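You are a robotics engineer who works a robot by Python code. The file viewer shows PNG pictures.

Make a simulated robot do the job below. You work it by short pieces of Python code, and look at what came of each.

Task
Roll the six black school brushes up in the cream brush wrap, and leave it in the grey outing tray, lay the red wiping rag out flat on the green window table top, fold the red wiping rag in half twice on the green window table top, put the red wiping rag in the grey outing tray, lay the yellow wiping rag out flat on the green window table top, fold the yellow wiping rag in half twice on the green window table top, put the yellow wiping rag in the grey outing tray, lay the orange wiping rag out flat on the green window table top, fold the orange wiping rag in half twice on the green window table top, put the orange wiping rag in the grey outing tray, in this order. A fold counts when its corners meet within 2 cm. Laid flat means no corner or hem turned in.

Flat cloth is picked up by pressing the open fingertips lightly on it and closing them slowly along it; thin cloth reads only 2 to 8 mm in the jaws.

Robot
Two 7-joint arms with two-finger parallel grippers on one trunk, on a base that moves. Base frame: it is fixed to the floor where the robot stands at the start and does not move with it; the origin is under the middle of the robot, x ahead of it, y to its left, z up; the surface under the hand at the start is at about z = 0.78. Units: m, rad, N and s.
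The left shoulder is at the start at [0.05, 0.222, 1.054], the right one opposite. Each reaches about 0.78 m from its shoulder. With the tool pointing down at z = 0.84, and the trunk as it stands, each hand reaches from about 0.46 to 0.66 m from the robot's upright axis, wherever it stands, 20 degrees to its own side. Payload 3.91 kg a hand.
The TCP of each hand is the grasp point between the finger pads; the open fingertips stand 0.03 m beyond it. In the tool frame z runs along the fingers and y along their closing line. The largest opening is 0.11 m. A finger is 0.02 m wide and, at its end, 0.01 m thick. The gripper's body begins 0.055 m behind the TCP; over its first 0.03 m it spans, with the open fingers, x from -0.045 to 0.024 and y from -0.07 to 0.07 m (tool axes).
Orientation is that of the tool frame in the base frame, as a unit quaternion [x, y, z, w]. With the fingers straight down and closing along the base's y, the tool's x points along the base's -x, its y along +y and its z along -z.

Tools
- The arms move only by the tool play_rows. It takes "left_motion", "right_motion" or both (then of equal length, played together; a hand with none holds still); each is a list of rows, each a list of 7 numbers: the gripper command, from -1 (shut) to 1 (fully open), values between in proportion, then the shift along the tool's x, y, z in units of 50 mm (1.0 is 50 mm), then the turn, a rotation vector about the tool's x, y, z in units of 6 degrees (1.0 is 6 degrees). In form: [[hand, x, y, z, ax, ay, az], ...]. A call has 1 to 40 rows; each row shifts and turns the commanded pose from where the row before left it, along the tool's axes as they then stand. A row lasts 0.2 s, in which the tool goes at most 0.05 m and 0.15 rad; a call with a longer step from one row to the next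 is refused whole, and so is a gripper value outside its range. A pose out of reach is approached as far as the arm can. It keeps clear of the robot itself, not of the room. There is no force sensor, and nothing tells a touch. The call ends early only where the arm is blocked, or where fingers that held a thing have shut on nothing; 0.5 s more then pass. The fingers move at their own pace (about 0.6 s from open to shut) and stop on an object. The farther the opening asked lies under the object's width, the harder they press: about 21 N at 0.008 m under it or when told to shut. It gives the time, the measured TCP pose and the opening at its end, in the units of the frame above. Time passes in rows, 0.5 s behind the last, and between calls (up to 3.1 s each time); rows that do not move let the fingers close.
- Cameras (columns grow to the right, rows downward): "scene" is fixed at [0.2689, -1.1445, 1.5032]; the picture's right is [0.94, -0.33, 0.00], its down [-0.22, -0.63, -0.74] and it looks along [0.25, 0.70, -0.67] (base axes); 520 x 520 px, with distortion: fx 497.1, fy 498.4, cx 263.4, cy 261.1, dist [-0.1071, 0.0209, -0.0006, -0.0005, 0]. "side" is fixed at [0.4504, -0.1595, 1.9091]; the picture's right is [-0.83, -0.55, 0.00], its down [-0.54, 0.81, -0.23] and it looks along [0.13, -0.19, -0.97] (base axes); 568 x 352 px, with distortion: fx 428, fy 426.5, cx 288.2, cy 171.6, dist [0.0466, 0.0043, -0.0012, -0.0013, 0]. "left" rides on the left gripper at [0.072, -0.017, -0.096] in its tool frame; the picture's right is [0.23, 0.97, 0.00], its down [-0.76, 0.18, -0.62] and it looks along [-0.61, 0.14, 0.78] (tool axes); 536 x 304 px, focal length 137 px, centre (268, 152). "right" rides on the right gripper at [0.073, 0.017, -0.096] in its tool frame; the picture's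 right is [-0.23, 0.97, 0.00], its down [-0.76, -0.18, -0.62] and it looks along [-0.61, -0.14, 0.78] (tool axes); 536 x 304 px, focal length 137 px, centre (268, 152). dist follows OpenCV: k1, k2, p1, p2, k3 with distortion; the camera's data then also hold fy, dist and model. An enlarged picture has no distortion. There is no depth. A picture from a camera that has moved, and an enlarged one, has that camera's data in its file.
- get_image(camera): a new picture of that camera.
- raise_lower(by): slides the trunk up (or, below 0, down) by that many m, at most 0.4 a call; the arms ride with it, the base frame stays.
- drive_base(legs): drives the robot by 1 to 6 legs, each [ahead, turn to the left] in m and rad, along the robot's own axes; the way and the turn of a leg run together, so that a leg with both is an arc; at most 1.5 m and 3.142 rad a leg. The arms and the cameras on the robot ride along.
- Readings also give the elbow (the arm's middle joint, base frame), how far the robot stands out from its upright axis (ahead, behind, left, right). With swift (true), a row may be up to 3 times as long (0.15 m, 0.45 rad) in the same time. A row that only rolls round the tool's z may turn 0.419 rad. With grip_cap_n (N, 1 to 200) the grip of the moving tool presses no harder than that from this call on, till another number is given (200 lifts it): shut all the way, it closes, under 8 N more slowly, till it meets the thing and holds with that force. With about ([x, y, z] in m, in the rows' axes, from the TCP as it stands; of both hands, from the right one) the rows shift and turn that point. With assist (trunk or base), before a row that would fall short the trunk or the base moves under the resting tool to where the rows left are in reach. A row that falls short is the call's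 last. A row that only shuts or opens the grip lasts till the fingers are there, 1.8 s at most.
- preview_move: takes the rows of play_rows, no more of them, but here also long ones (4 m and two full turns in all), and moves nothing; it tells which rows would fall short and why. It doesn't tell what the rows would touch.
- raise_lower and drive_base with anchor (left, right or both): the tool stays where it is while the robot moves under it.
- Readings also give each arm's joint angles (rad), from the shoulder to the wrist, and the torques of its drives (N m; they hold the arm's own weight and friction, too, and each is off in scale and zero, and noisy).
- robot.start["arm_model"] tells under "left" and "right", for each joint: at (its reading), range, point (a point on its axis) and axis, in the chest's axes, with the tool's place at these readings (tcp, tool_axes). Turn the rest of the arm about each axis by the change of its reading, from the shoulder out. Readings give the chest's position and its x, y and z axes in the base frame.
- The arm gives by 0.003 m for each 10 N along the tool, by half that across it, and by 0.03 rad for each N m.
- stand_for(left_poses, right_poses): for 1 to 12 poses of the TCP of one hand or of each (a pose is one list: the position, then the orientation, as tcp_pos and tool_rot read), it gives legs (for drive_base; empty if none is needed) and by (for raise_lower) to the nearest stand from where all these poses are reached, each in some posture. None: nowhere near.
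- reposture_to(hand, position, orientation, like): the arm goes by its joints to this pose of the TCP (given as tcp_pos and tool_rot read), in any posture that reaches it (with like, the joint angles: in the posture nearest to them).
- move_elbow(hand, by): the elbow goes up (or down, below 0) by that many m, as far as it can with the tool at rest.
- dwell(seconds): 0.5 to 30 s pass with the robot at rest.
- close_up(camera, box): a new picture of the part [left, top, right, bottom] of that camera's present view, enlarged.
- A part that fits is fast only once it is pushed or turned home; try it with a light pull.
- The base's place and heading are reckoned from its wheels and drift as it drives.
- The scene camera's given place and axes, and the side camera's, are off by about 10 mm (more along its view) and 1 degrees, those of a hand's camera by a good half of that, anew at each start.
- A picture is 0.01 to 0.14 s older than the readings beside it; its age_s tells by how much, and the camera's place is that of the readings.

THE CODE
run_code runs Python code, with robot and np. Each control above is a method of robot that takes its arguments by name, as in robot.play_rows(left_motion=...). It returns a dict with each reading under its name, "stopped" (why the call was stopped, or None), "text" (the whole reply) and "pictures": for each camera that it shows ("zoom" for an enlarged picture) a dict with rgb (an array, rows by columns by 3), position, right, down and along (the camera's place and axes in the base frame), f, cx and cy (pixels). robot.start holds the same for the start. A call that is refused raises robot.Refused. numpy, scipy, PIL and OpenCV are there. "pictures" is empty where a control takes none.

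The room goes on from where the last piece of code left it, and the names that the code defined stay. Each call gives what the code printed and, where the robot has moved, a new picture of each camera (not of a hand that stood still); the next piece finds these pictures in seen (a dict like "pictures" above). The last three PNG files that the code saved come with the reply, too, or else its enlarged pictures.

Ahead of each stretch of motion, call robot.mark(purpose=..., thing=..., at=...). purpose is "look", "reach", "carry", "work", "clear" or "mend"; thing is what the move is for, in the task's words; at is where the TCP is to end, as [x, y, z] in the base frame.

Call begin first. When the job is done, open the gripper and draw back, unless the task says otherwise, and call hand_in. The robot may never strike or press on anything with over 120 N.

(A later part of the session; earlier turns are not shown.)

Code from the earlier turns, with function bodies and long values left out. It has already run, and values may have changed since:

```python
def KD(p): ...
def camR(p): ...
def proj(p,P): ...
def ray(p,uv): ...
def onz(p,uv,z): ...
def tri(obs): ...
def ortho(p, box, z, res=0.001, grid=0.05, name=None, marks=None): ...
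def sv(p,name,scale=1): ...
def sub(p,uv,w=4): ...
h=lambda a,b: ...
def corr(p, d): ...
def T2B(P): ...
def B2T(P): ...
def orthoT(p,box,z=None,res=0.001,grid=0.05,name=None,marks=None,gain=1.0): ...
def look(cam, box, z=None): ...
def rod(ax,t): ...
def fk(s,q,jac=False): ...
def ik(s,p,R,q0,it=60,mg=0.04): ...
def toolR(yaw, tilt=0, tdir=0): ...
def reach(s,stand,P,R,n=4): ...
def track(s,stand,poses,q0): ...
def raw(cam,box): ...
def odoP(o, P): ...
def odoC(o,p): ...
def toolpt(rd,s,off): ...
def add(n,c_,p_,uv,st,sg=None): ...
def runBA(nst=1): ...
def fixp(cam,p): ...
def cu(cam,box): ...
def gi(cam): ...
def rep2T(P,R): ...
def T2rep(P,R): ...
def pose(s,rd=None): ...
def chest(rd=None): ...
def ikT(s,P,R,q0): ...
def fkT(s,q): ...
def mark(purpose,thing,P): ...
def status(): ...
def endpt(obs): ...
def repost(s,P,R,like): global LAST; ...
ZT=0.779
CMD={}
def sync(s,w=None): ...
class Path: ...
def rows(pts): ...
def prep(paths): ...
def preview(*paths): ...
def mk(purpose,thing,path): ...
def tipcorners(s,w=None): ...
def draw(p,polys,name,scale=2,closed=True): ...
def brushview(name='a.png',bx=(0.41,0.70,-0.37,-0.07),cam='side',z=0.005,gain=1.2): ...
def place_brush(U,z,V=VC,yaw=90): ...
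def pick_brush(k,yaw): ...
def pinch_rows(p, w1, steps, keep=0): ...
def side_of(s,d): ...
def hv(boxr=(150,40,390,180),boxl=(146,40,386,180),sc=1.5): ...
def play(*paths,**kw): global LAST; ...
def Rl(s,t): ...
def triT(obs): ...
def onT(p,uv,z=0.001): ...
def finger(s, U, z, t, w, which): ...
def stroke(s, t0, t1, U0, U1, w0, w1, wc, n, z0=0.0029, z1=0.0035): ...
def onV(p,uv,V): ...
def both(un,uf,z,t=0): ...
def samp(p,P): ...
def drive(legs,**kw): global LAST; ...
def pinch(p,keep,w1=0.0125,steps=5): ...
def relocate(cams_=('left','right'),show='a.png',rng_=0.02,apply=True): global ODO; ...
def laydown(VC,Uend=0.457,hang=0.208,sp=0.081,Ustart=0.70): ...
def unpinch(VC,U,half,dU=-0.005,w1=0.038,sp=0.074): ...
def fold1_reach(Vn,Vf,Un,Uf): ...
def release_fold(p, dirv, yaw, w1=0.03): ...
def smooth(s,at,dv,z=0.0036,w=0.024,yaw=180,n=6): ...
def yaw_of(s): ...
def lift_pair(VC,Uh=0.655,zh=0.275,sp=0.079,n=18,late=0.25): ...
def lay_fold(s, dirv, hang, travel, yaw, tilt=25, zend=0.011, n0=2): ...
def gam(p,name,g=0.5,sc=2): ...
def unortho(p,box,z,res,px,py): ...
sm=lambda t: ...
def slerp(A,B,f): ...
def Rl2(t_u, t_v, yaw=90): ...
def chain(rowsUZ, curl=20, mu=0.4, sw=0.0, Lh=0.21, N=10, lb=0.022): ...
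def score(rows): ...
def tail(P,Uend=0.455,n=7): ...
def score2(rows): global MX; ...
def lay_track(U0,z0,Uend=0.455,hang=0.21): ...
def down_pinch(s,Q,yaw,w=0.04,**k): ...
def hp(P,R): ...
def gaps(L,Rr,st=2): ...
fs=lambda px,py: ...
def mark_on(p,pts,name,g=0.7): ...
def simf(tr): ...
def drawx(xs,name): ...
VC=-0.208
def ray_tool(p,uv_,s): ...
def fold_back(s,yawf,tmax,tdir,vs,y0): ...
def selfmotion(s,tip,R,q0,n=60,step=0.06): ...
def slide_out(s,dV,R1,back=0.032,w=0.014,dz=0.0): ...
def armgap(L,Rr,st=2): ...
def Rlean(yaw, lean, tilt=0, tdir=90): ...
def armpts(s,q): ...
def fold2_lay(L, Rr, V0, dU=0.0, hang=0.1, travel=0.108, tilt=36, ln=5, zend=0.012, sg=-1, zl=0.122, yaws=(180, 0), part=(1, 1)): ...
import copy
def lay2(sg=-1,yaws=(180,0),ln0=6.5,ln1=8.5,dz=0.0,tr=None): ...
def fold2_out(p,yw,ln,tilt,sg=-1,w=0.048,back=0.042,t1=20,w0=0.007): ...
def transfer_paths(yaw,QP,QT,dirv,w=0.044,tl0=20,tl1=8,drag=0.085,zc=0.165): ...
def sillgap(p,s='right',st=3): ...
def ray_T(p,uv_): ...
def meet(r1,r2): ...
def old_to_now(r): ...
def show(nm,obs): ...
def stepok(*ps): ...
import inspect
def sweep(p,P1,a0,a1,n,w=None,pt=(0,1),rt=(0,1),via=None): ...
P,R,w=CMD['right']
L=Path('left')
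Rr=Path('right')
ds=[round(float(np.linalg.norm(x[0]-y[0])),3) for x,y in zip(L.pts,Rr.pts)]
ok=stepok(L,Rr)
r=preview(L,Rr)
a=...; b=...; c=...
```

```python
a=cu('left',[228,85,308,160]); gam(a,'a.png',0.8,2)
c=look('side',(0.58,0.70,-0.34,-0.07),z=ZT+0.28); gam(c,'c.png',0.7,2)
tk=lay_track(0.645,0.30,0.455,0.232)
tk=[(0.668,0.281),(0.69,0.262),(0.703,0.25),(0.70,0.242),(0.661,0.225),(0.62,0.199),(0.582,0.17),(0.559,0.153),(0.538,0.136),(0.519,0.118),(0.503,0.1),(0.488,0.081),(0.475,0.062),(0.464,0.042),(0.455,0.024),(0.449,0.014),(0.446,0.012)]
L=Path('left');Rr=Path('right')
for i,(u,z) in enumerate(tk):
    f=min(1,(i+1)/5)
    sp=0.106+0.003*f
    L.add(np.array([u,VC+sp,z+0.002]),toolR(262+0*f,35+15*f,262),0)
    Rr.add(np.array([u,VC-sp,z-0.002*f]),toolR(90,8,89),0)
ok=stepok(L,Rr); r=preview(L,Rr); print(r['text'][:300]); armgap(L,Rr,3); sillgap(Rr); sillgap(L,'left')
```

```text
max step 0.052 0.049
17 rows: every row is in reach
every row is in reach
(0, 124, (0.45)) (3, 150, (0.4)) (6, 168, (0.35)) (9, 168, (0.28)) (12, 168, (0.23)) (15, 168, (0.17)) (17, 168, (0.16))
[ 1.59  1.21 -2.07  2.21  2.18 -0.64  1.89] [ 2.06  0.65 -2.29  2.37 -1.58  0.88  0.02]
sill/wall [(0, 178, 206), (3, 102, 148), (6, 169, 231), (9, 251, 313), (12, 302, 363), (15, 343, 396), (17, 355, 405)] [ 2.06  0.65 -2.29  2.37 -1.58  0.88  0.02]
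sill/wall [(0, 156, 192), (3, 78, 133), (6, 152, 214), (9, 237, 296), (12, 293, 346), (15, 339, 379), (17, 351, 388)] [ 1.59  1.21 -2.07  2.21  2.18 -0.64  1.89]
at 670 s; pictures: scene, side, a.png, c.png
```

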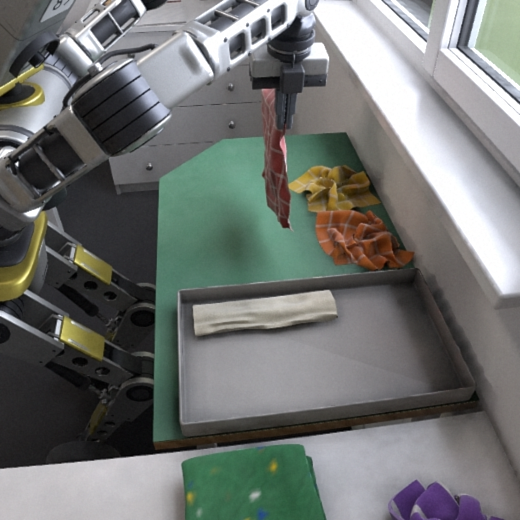

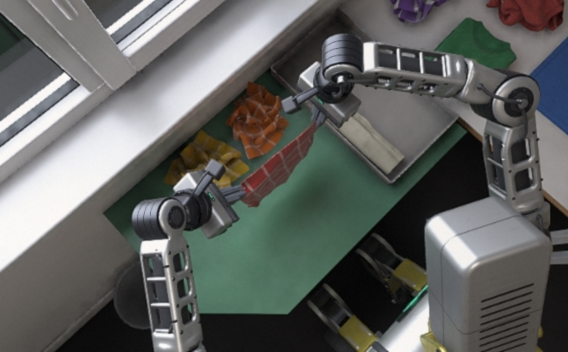

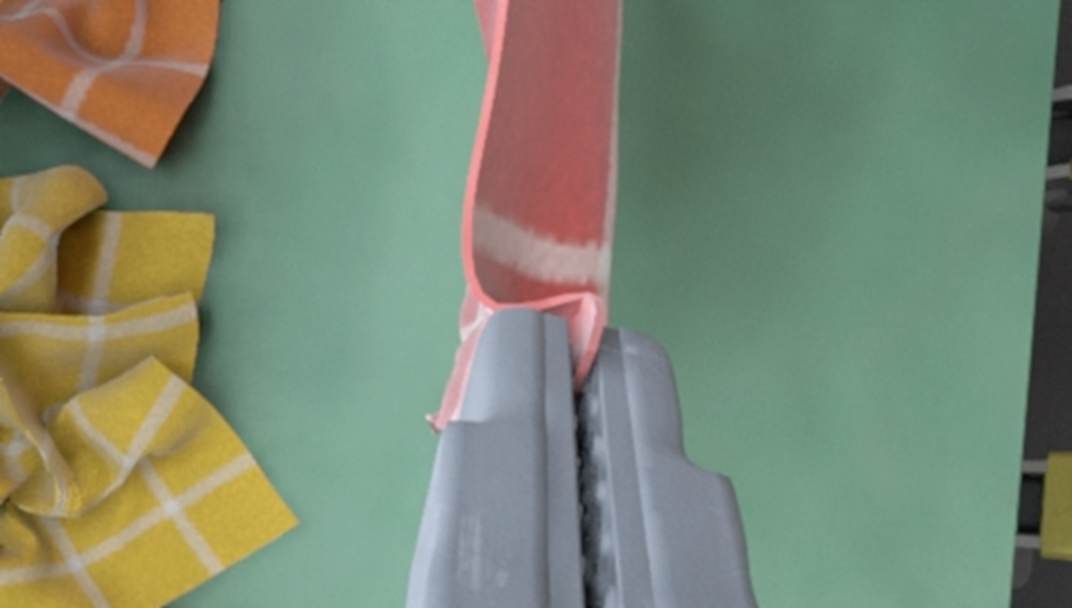

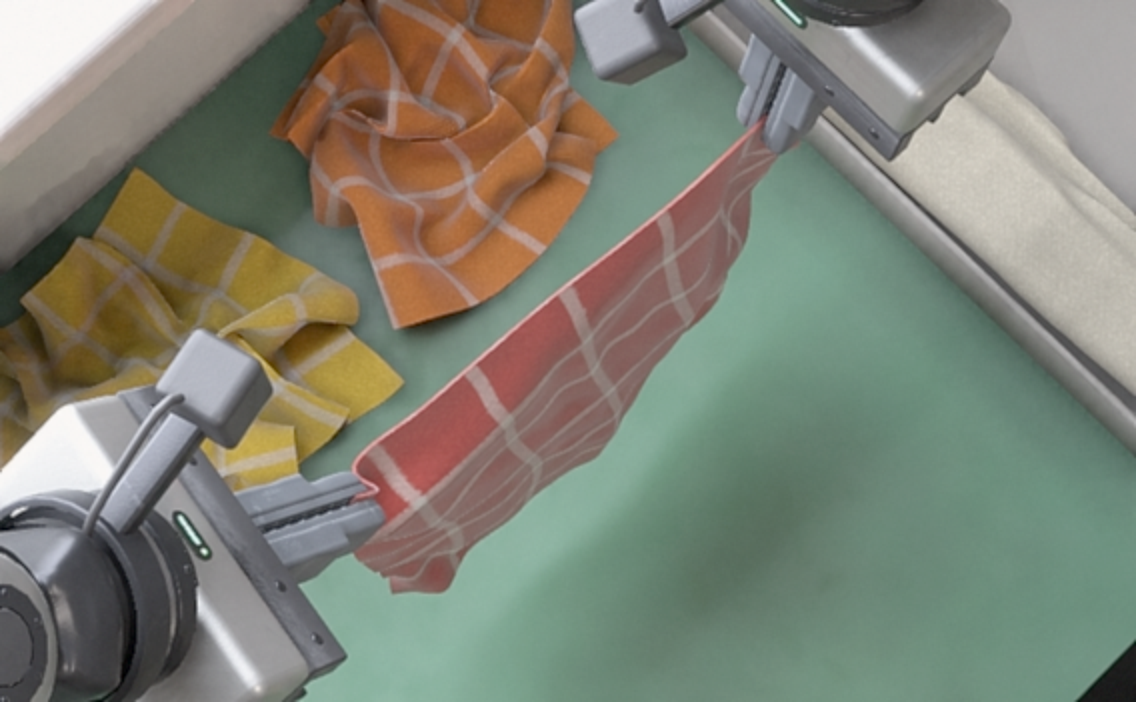

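```python
tk=[(0.655,0.29),(0.675,0.273),(0.693,0.255),(0.696,0.242),(0.661,0.225),(0.62,0.199),(0.582,0.17),(0.559,0.153),(0.538,0.136),(0.519,0.118),(0.503,0.1),(0.488,0.081),(0.476,0.062),(0.466,0.042),(0.458,0.024),(0.454,0.014),(0.452,0.0105)]
L=Path('left');Rr=Path('right')
for i,(u,z) in enumerate(tk):
    f=min(1,(i+1)/4)
    sp=0.106+0.004*f
    L.add(np.array([u,VC+sp,z+0.002]),toolR(262+3*f,35+16*f,262+3*f),0)
    Rr.add(np.array([u,VC-sp,z-0.002*f]),toolR(90,8,89),0)
ok=stepok(L,Rr); r=preview(L,Rr); print(r['text'][:100])
if ok and 'every row' in r['text']:
    mk('work','red wiping rag',Rr)
    play(L,Rr)
    a=cu('left',[178,60,318,170]); gam(a,'a.png',0.8,2)
    b=cu('right',[218,60,358,170]); gam(b,'b.png',0.8,2)
    c=look('side',(0.42,0.72,-0.36,-0.05)); gam(c,'c.png',0.7,2)
```

```text
max step 0.071 0.049
17 rows: every row is in reach
every row is in reach
left tip [ 0.4518 -0.0989  0.014 ] err mm [-0.2 -0.9  1.5] rot err [-0.3 -0.2  0.1] w 0.0019 q [ 1.34  1.25 -1.8   2.22  2.08 -0.66  1.97] tq [5.47, 1.81, 3.8, 1.16]
right tip [ 0.453  -0.3188  0.0099] err mm [ 1.  -0.8  1.4] rot err [-0.1 -0.2  0.2] w 0.0019 q [ 1.96  0.7  -2.19  2.35 -1.6   0.97 -0.01] tq [9.91, -0.21, 4.3, 0.47]
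at 674 s; pictures: scene, right, left, side, a.png, b.png, c.png
```

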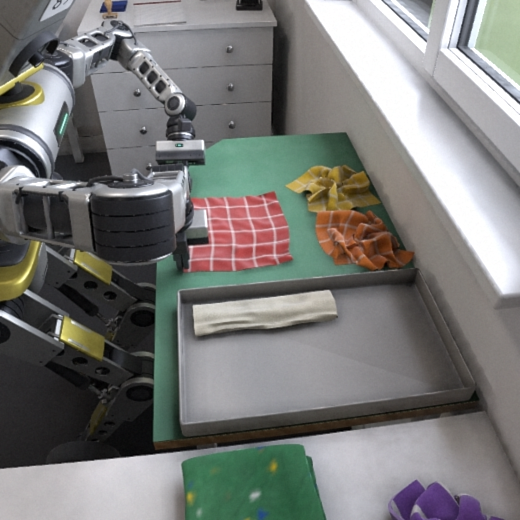

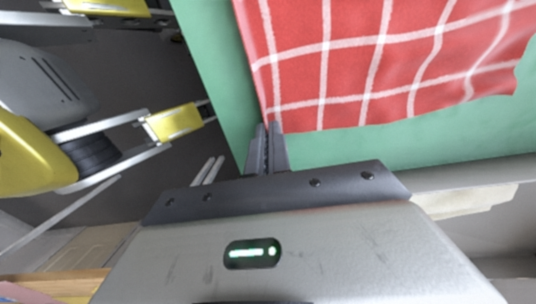

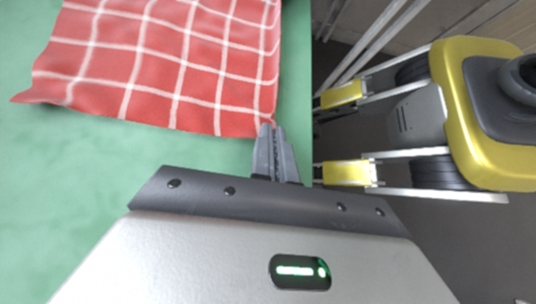

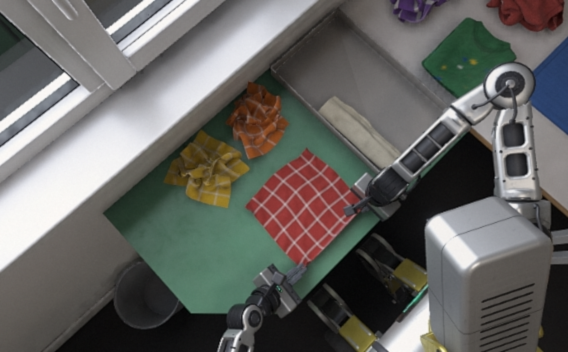

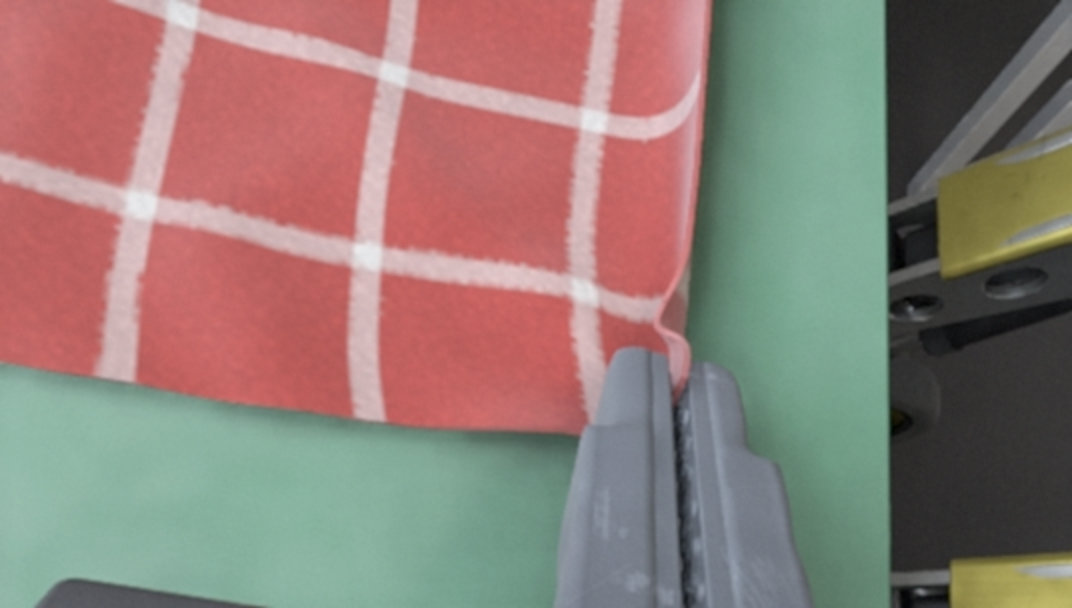

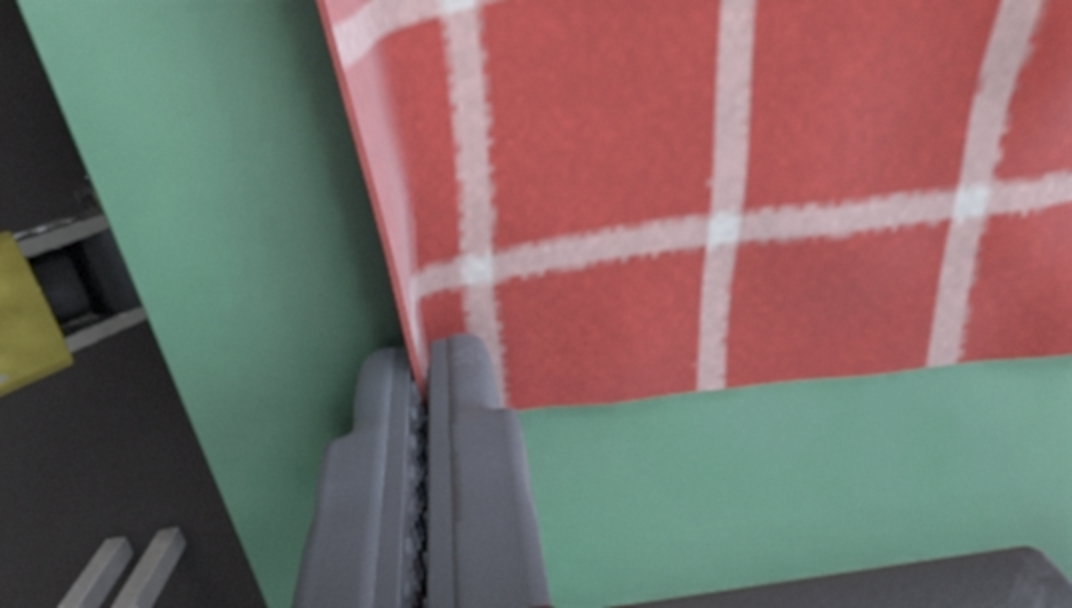

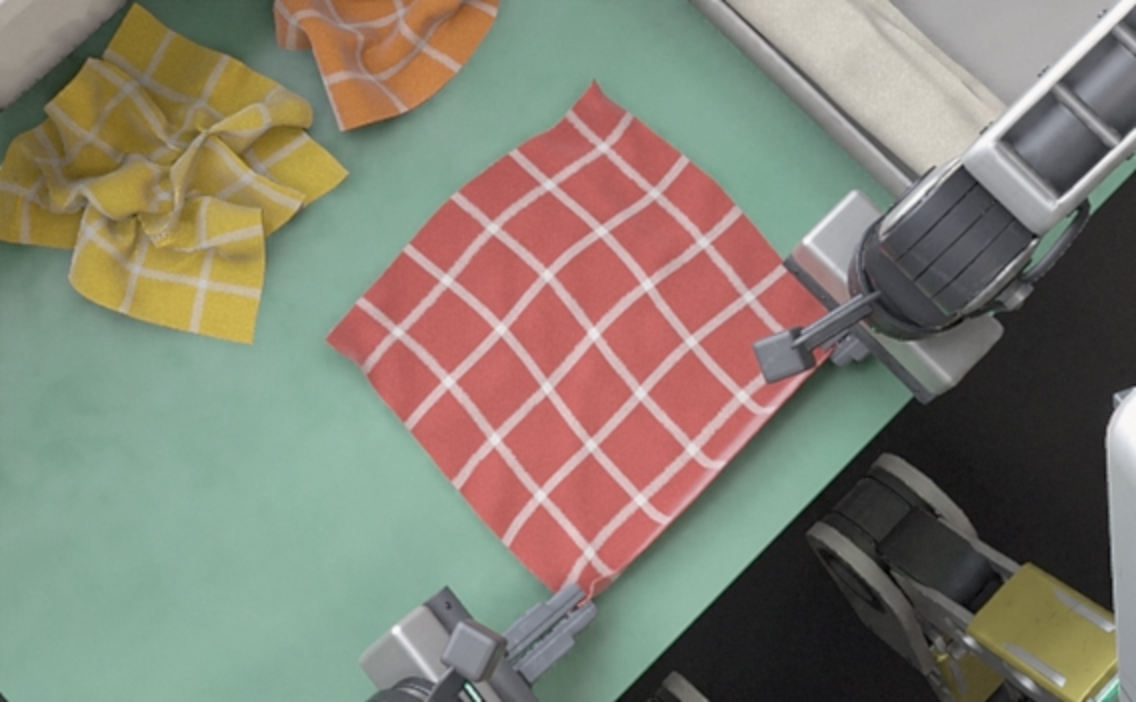

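```python
L=Path('left');Rr=Path('right')
for p in (L,Rr):
    P,R,w=p.end
    p.add(P+np.array([-0.006,0,0]),R,0.016); p.add(P+np.array([-0.012,0,0]),R,0.026); p.wait(1)
    p.to(P+np.array([-0.040,0,0.006]),R,0.026,n=4,ease=False)
sweep(L,(0.435,-0.165,0.075),(265,51,265),(185,0,265),14,w=0.04,via=(0.40,-0.09,0.07))
sweep(Rr,(0.60,-0.29,0.085),(90,8,89),(10,0,89),14,w=0.04,via=(0.40,-0.32,0.085))
ok=stepok(L,Rr); r=preview(L,Rr); print(r['text'][:300]); armgap(L,Rr,3)
if ok and 'every row' in r['text']:
    mk('clear','red wiping rag',Rr)
    play(L,Rr)
    c=look('side',(0.40,0.72,-0.36,-0.05)); gam(c,'c.png',0.7,2)
```

```text
max step 0.144 0.028
21 rows: every row is in reach
every row is in reach
(0, 174, (0.16)) (3, 174, (0.16)) (6, 174, (0.16)) (9, 163, (0.17), 'X') (12, 119, (0.19), 'X') (15, 98, (0.17), 'X') (18, 68, (0.16)) (21, 95, (0.21))
[ 1.76  0.41 -1.67  2.22  1.7  -1.45  1.87] [ 2.05  0.4  -2.1   1.69 -1.15  1.22  0.93]
left tip [ 0.4349 -0.1655  0.0757] err mm [-0.1 -0.5  0.7] rot err [0.  0.  0.3] w 0.0403 q [ 1.83  0.4  -1.72  2.22  1.73 -1.39  1.87] tq [9.64, 1.02, 4.53, -0.78]
right tip [ 0.6001 -0.2907  0.0854] err mm [ 0.1 -0.7  0.4] rot err [-0.   0.1  0.1] w 0.0391 q [ 2.03  0.41 -2.08  1.69 -1.16  1.24  0.93] tq [13.83, 0.7, 5.32, -1.39]
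at 678 s; pictures: scene, right, left, side, c.png
```

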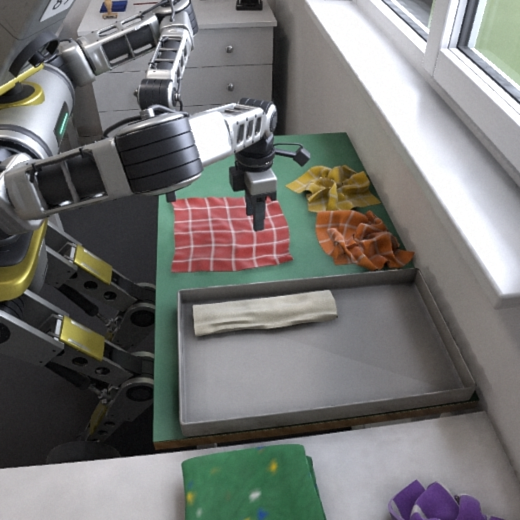

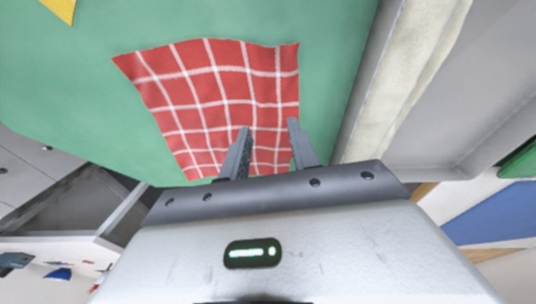

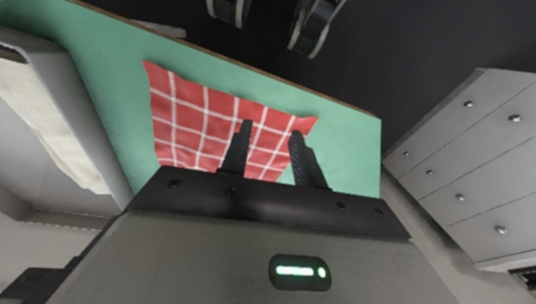

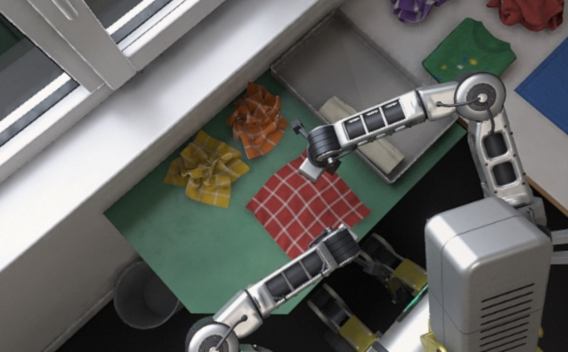

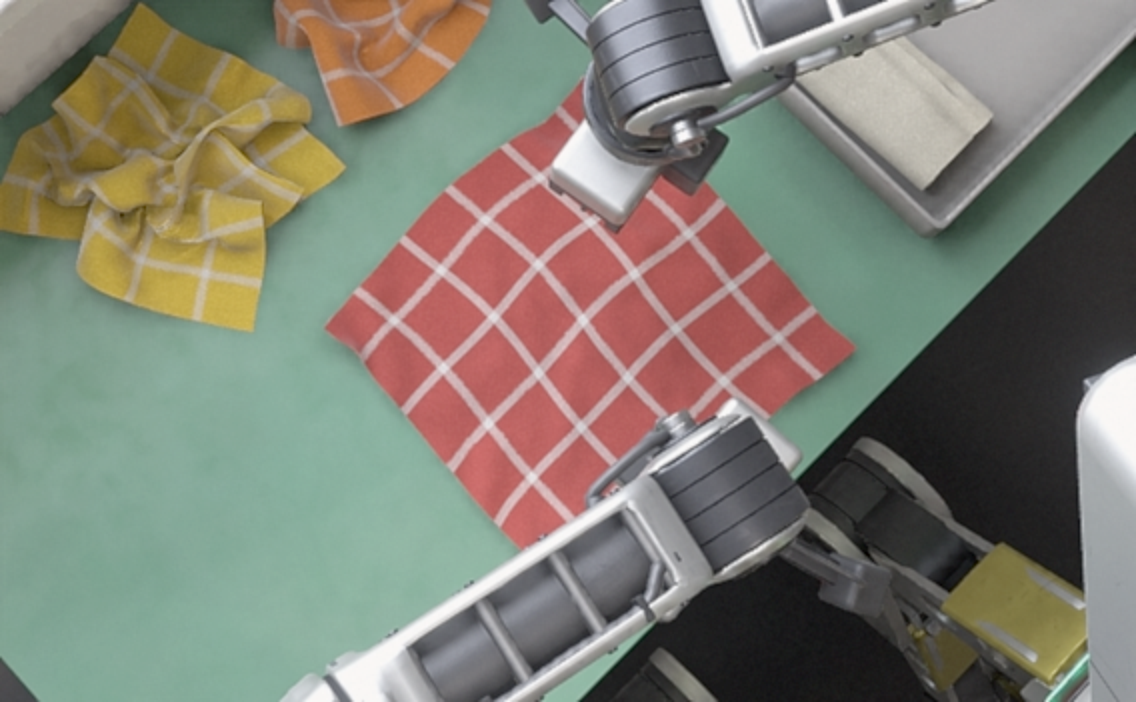

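```python
box=(0.40,0.72,-0.36,-0.05)
a=cu('left',[125,45,335,190]); b=cu('right',[100,25,320,190]); c=look('scene',box)
orthoT(a,box,z=ZT+0.001,res=0.0004,grid=0.02,name='a.png',gain=1.3)
orthoT(b,box,z=ZT+0.001,res=0.0004,grid=0.02,name='b.png')
orthoT(c,box,z=ZT+0.001,res=0.0004,grid=0.02,name='c.png')
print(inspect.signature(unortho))
```

```text
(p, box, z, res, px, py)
at 678 s; pictures: a.png, b.png, c.png
```

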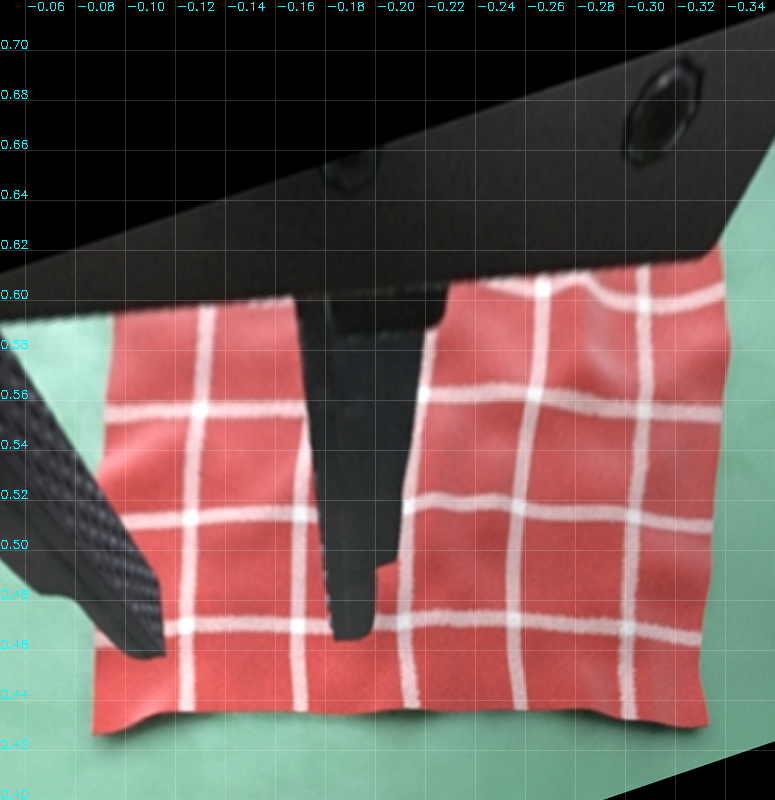

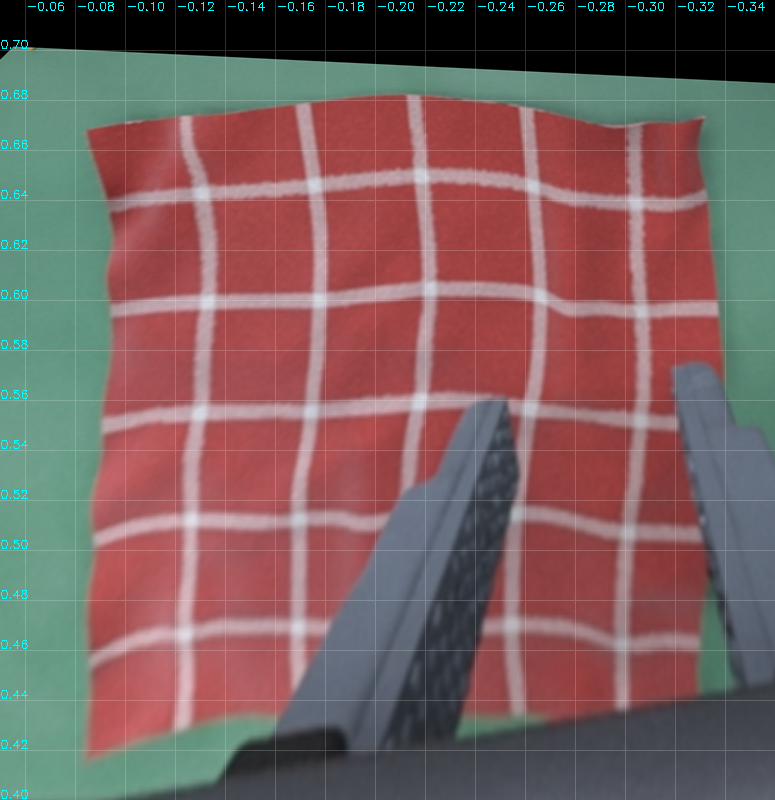

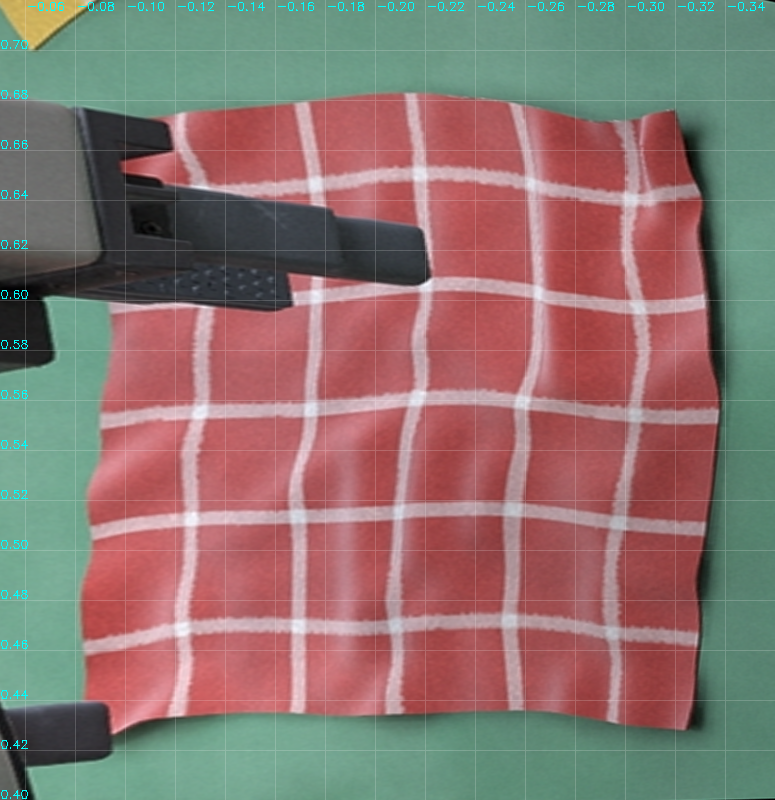

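```python
L=down_pinch('left',(0.462,-0.209,0.0),180,0.04,n=6)
Rr=down_pinch('right',(0.655,-0.215,0.0),0,0.04,n=6)
for x,y in zip(L.pts,Rr.pts): print(x[0].round(4),round(x[2],4),y[0].round(4),round(y[2],4))
print(len(L.pts),len(Rr.pts))
ok=stepok(L,Rr); r=preview(L,Rr); print(r['text'][:300]); armgap(L,Rr,3)
import copy
sv=copy.deepcopy(CMD)
CMD['left']=(np.array([0.462,-0.209,0.145]),toolR(180),0)
p=lay_fold('left',(0,1),0.112,0.124,180,n0=3); p=release_fold(p,(0,1),180) or p
for x in p.pts: print(x[0].round(4),x[1][:,2].round(2),round(x[2],4))
CMD.update(sv)
```

```text
Traceback (most recent call last):
  File "code268", line 2, in <module>
    L=down_pinch('left',(0.462,-0.209,0.0),180,0.04,n=6)
  File "code146", line 2, in down_pinch
    Q=np.array(Q); p=Path(s).to(Q+[0,0,0.008],toolR(yaw),w,n=3).to(Q,n=2).wait(1); return pinch(p,0,**k)
                                                                                          ~~~~~^^^^^^^^^
TypeError: pinch() got an unexpected keyword argument 'n'
at 678 s; pictures: none, as the robot has not moved
```

```python
def reach_pinch(s,Q,R,w=0.04,n=6,keep=0,**k):
    Q=np.array(Q,float)
    p=Path(s).to(Q+[0,0,0.009],R,w,n=n).to(Q,n=2).wait(1)
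    return pinch(p,keep,**k)
L=reach_pinch('left',(0.462,-0.209,0.0),toolR(180))
Rr=reach_pinch('right',(0.655,-0.215,0.0),toolR(0))
for x,y in zip(L.pts,Rr.pts): print(x[0].round(4),round(x[2],4),y[0].round(4),round(y[2],4))
print(len(L.pts),len(Rr.pts))
ok=stepok(L,Rr); r=preview(L,Rr); print(r['text'][:300]); armgap(L,Rr,3)
sv=copy.deepcopy(CMD)
CMD['left']=(np.array([0.462,-0.209,0.145]),toolR(180),0)
p=lay_fold('left',(0,1),0.112,0.124,180,n0=3); p=release_fold(p,(0,1),180) or p
for x in p.pts: print(x[0].round(4),x[1][:,2].round(2),round(x[2],4))
CMD.update(sv)
```

```text
[ 0.435 -0.165  0.075] 0.04 [ 0.6   -0.29   0.085] 0.04
[ 0.438  -0.1699  0.0676] 0.04 [ 0.6062 -0.2816  0.0765] 0.04
[ 0.4428 -0.1777  0.056 ] 0.04 [ 0.6158 -0.2684  0.0632] 0.04
[ 0.4485 -0.187   0.042 ] 0.04 [ 0.6275 -0.2525  0.047 ] 0.04
[ 0.4542 -0.1964  0.028 ] 0.04 [ 0.6392 -0.2366  0.0309] 0.04
[ 0.459  -0.2041  0.0164] 0.04 [ 0.6488 -0.2234  0.0175] 0.04
[ 0.462 -0.209  0.009] 0.04 [ 0.655 -0.215  0.009] 0.04
[ 0.462  -0.209   0.0045] 0.04 [ 0.655  -0.215   0.0045] 0.04
[ 0.462 -0.209  0.   ] 0.04 [ 0.655 -0.215  0.   ] 0.04
[ 0.462 -0.209  0.   ] 0.04 [ 0.655 -0.215  0.   ] 0.04
[ 0.462 -0.209  0.   ] 0.0345 [ 0.655 -0.215  0.   ] 0.0345
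[ 0.462 -0.209  0.   ] 0.029 [ 0.655 -0.215  0.   ] 0.029
[ 0.462 -0.209  0.   ] 0.0235 [ 0.655 -0.215  0.   ] 0.0235
[ 0.462 -0.209  0.   ] 0.018 [ 0.655 -0.215  0.   ] 0.018
[ 0.462 -0.209  0.   ] 0.0125 [ 0.655 -0.215  0.   ] 0.0125
[ 0.462 -0.209  0.   ] 0.0 [ 0.655 -0.215  0.   ] 0.0
[ 0.462 -0.209  0.   ] 0.0 [ 0.655 -0.215  0.   ] 0.0
17 17
max step 0.037 0.026
16 rows: every row is in reach
every row is in reach
(0, 95, (0.16)) (3, 88, (0.18)) (6, 82, (0.23)) (9, 82, (0.22)) (12, 82, (0.22)) (15, 82, (0.22)) (16, 82, (0.22))
[ 1.67  0.23 -1.85  2.    1.55 -1.29  1.76] [ 1.78  0.08 -2.11  1.23 -1.17  1.16  1.02]
[ 0.462 -0.209  0.145] [ 0.  0. -1.] 0
[ 0.462  -0.207   0.1343] [ 0.  0. -1.] 0.0
[ 0.462  -0.205   0.1237] [ 0.  0. -1.] 0.0
[ 0.462 -0.203  0.113] [ 0.  0. -1.] 0.0
[ 0.462  -0.1906  0.106 ] [ 0.  0. -1.] 0.0
[ 0.462  -0.1789  0.0979] [ 0.   -0.02 -1.  ] 0.0
[ 0.462  -0.1677  0.0891] [ 0.   -0.06 -1.  ] 0.0
[ 0.462  -0.1568  0.08  ] [ 0.   -0.11 -0.99] 0.0
[ 0.462  -0.1462  0.0706] [ 0.   -0.16 -0.99] 0.0
[ 0.462  -0.1357  0.0609] [ 0.   -0.2  -0.98] 0.0
[ 0.462  -0.1254  0.0511] [ 0.   -0.25 -0.97] 0.0
[ 0.462  -0.1153  0.0411] [ 0.   -0.29 -0.96] 0.0
[ 0.462  -0.1052  0.0311] [ 0.   -0.34 -0.94] 0.0
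[ 0.462  -0.0951  0.021 ] [ 0.   -0.38 -0.93] 0.0
[ 0.462 -0.085  0.011] [ 0.   -0.42 -0.91] 0.0
[ 0.462  -0.0785  0.0095] [ 0.   -0.36 -0.93] 0.014
[ 0.462  -0.0704  0.0114] [ 0.   -0.24 -0.97] 0.03
[ 0.462  -0.0704  0.0114] [ 0.   -0.24 -0.97] 0.03
at 678 s; pictures: scene, side
```

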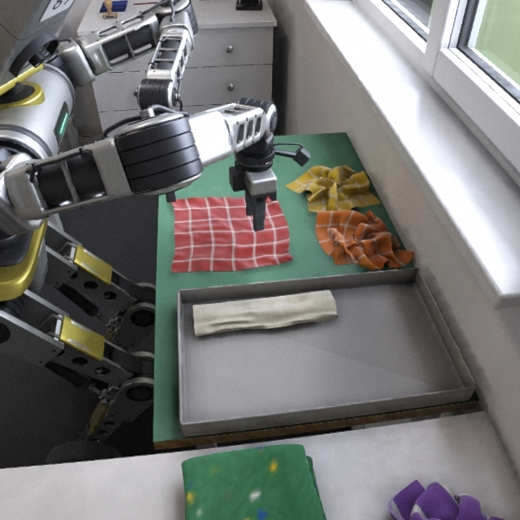

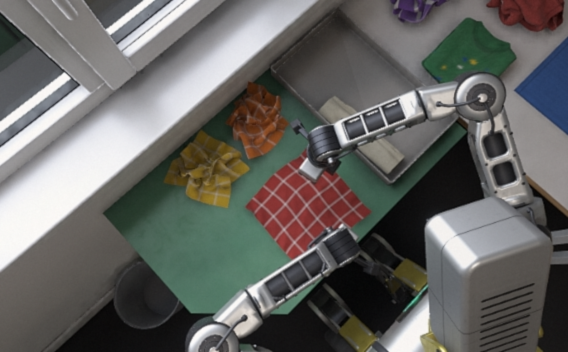

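```python
mk('reach','red wiping rag',Rr)
play(L,Rr)
a=cu('left',[168,40,368,180]); gam(a,'a.png',0.6,2)
b=cu('right',[168,40,368,180]); gam(b,'b.png',0.8,2)
c=look('scene',(0.42,0.70,-0.35,-0.07)); gam(c,'c.png',0.7,2)
```

```text
left tip [ 0.4618 -0.2103  0.0024] err mm [-0.2 -1.3  2.4] rot err [-0.3 -0.2  0. ] w 0.004 q [ 1.66  0.23 -1.84  2.    1.54 -1.3   1.76] tq [8.83, 0.15, 3.69, -0.03]
right tip [ 0.656  -0.2148  0.0027] err mm [1.  0.2 2.7] rot err [ 0.2 -0.3  0.1] w 0.0037 q [ 1.78  0.09 -2.1   1.24 -1.19  1.17  1.02] tq [13.19, 1.16, 4.05, -1.22]
at 688 s; pictures: scene, right, left, side, a.png, b.png, c.png
```

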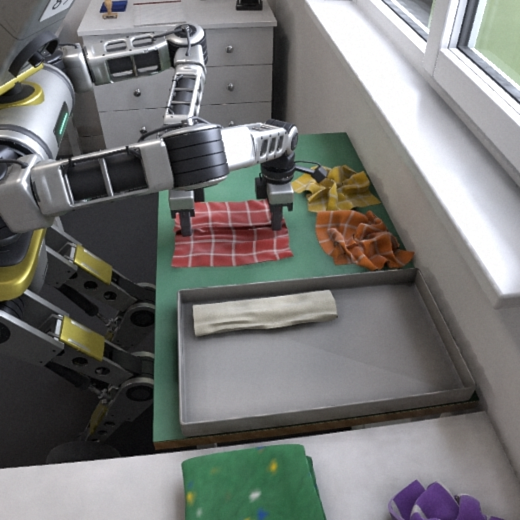

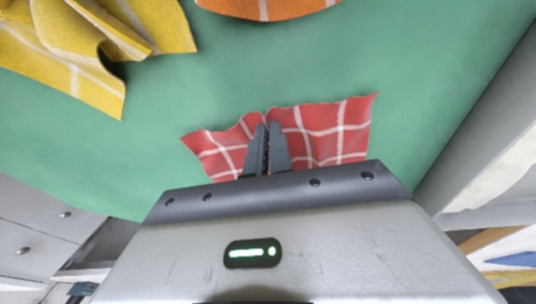

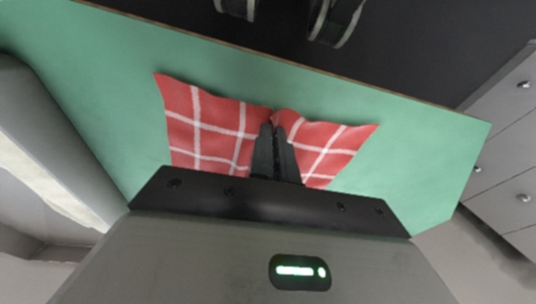

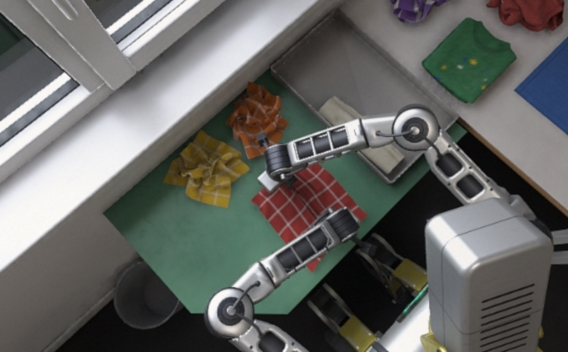

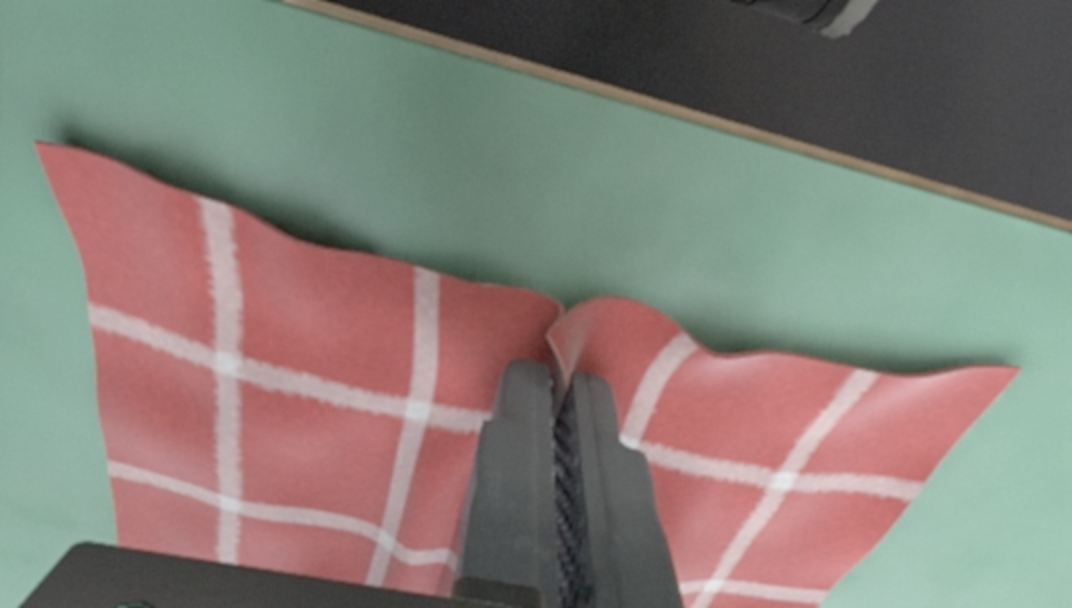

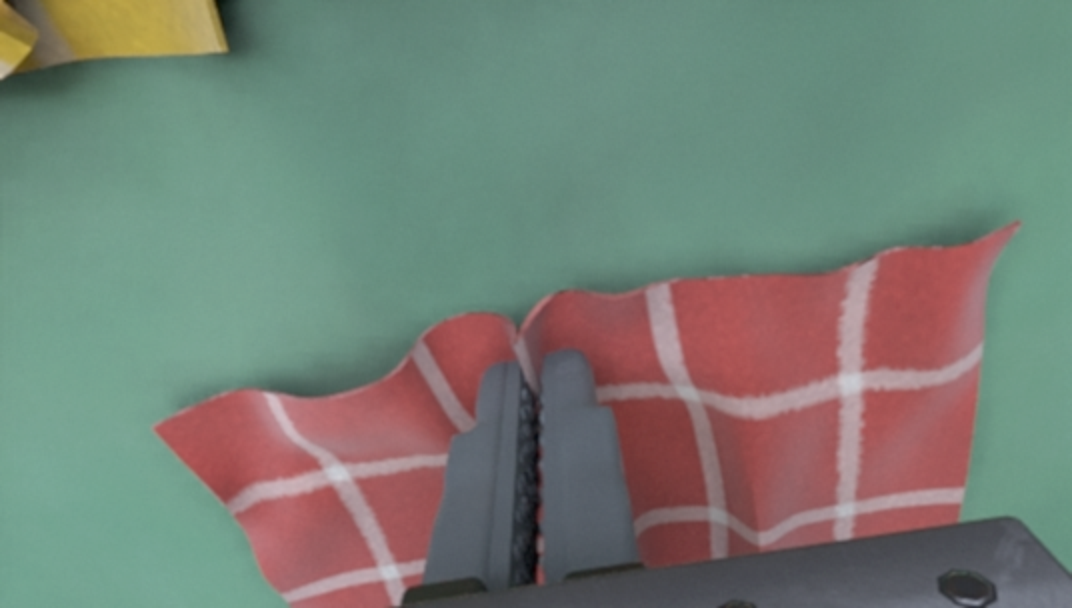

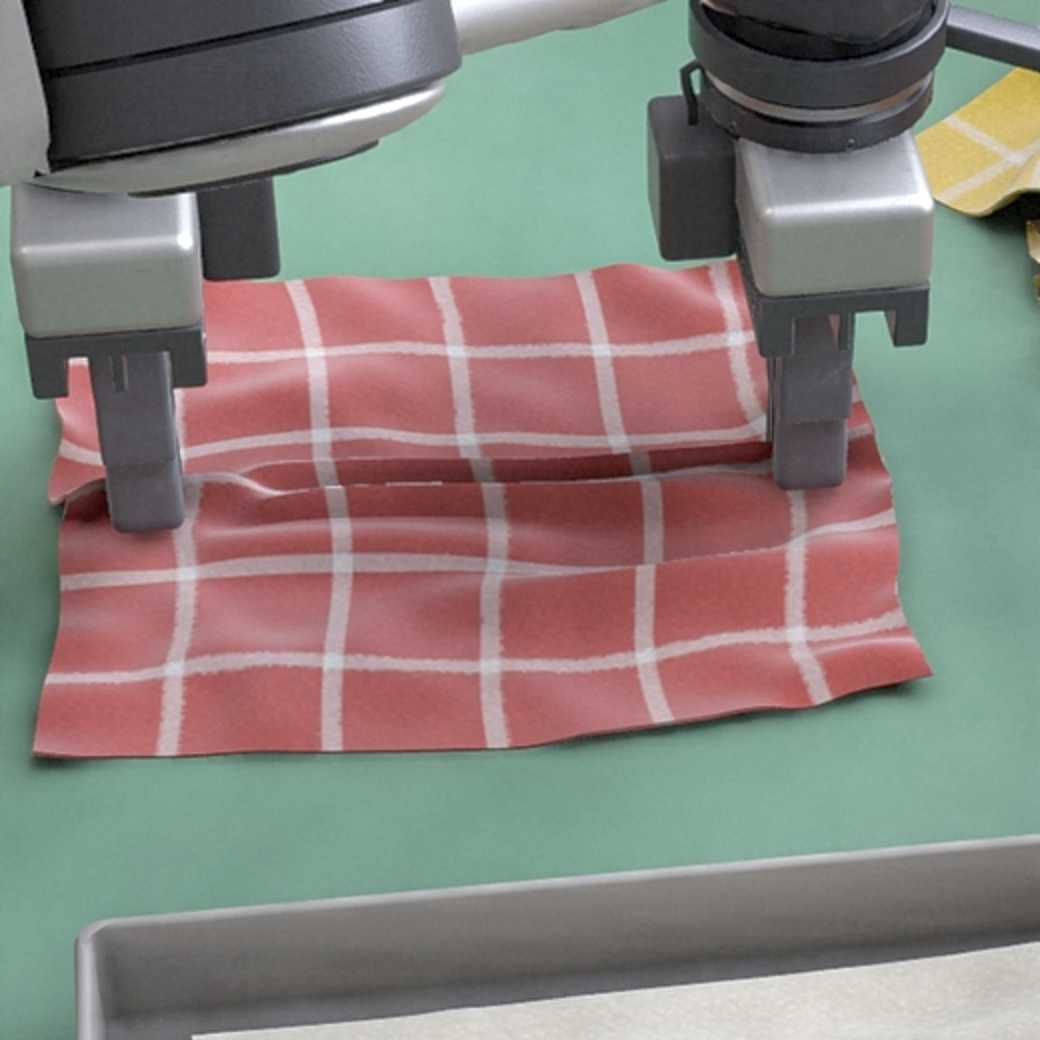

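```python
L=Path('left').to((0.461,-0.305,0.147),toolR(180),n=12,via=[(0.462,-0.215,0.11)])
Rr=Path('right').to((0.6555,-0.305,0.147),toolR(0),n=12,via=[(0.655,-0.219,0.11)])
for x,y in zip(L.pts,Rr.pts): print(x[0].round(3),y[0].round(3),round(float(np.linalg.norm(x[0]-y[0])),4))
ok=stepok(L,Rr); r=preview(L,Rr); print(r['text'][:100]); armgap(L,Rr,3)
sv=copy.deepcopy(CMD)
L2=copy.deepcopy(L);R2=copy.deepcopy(Rr)
CMD['left']=L.end;CMD['right']=Rr.end
for s,yw,pp in (('left',180,L2),('right',0,R2)):
    p=lay_fold(s,(0,1),0.112,0.124,yw,n0=3); release_fold(p,(0,1),yw)
    pp.pts+=p.pts[1:]
CMD.update(sv)
r2=preview(L2,R2); print(r2['text'][:400]); armgap(L2,R2,3)
```

```text
[ 0.462 -0.209  0.   ] [ 0.655 -0.215  0.   ] 0.1931
[ 0.462 -0.21   0.009] [ 0.655 -0.215  0.009] 0.1931
[ 0.462 -0.211  0.021] [ 0.655 -0.217  0.02 ] 0.1931
[ 0.462 -0.214  0.036] [ 0.655 -0.219  0.035] 0.1931
[ 0.462 -0.218  0.053] [ 0.655 -0.223  0.052] 0.1932
[ 0.462 -0.225  0.071] [ 0.655 -0.229  0.07 ] 0.1932
[ 0.462 -0.234  0.089] [ 0.655 -0.237  0.088] 0.1934
[ 0.462 -0.246  0.105] [ 0.655 -0.248  0.104] 0.1935
[ 0.461 -0.26   0.119] [ 0.655 -0.261  0.119] 0.1938
[ 0.461 -0.273  0.13 ] [ 0.655 -0.274  0.13 ] 0.194
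[ 0.461 -0.286  0.138] [ 0.655 -0.287  0.138] 0.1942
[ 0.461 -0.297  0.143] [ 0.655 -0.297  0.143] 0.1944
[ 0.461 -0.305  0.147] [ 0.656 -0.305  0.147] 0.1945
max step 0.0 0.02
12 rows: every row is in reach
every row is in reach
(0, 82, (0.22)) (3, 81, (0.26)) (6, 77, (0.31)) (9, 70, (0.34)) (12, 64, (0.37))
[ 1.89 -0.05 -1.55  1.67  1.89 -1.54  1.71] [ 2.06  0.37 -2.02  1.39 -1.08  1.42  0.89]
29 rows: every row is in reach
every row is in reach
(0, 82, (0.22)) (3, 81, (0.26)) (6, 77, (0.31)) (9, 70, (0.34)) (12, 64, (0.37)) (15, 67, (0.33)) (18, 75, (0.31)) (21, 80, (0.29)) (24, 78, (0.26)) (27, 75, (0.22)) (29, 79, (0.23))
[ 1.61  0.6  -1.81  2.22  1.45 -1.13  1.63] [ 1.66 -0.23 -2.    0.83 -1.32  1.51  1.02]
at 688 s; pictures: scene, side
```

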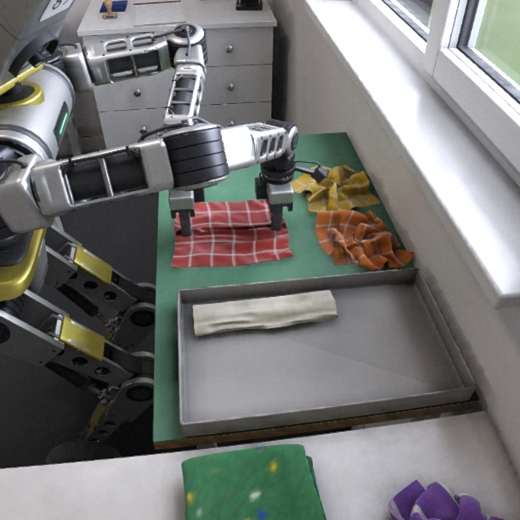

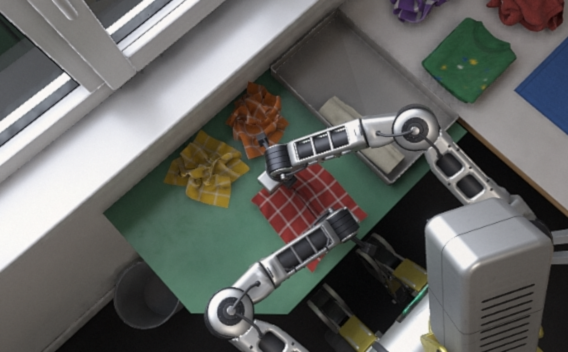

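```python
L=Path('left').to((0.461,-0.305,0.147),toolR(180),n=13,via=[(0.462,-0.210,0.09),(0.4615,-0.235,0.135)])
Rr=Path('right').to((0.6555,-0.305,0.147),toolR(0),n=13,via=[(0.655,-0.215,0.09),(0.655,-0.237,0.135)])
print([(x[0].round(3).tolist(),round(float(np.linalg.norm(x[0]-y[0])),4)) for x,y in zip(L.pts,Rr.pts)])
ok=stepok(L,Rr); r=preview(L,Rr)
if ok and 'every row' in r['text']:
    mk('work','red wiping rag',Rr)
    play(L,Rr)
    a=cu('left',[198,40,338,170]); gam(a,'a.png',0.6,2)
    b=cu('right',[198,40,338,170]); gam(b,'b.png',0.8,2)
    c=look('scene',(0.42,0.70,-0.40,-0.2),z=ZT+0.08); gam(c,'c.png',0.7,2)
```

```text
[([0.462, -0.209, 0.0], 0.1931), ([0.462, -0.209, 0.008], 0.1931), ([0.462, -0.21, 0.02], 0.1931), ([0.462, -0.211, 0.034], 0.1931), ([0.462, -0.213, 0.05], 0.1931), ([0.462, -0.217, 0.068], 0.1932), ([0.462, -0.223, 0.086], 0.1933), ([0.462, -0.232, 0.104], 0.1934), ([0.462, -0.244, 0.119], 0.1936), ([0.461, -0.258, 0.13], 0.1938), ([0.461, -0.273, 0.138], 0.194), ([0.461, -0.286, 0.143], 0.1942), ([0.461, -0.297, 0.145], 0.1944), ([0.461, -0.305, 0.147], 0.1945)]
max step 0.0 0.02
13 rows: every row is in reach
left tip [ 0.4612 -0.3061  0.1474] err mm [ 0.2 -1.1  0.4] rot err [-0.2 -0.   0. ] w 0.0022 q [ 1.91 -0.06 -1.57  1.66  1.91 -1.52  1.71] tq [9.69, 2.93, 5.54, -1.35]
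right tip [ 0.6563 -0.3049  0.1476] err mm [0.8 0.1 0.6] rot err [ 0.  -0.2  0.1] w 0.0025 q [ 2.06  0.36 -2.03  1.39 -1.07  1.42  0.88] tq [14.64, 0.4, 5.51, -1.83]
at 692 s; pictures: scene, right, left, side, a.png, b.png, c.png
```

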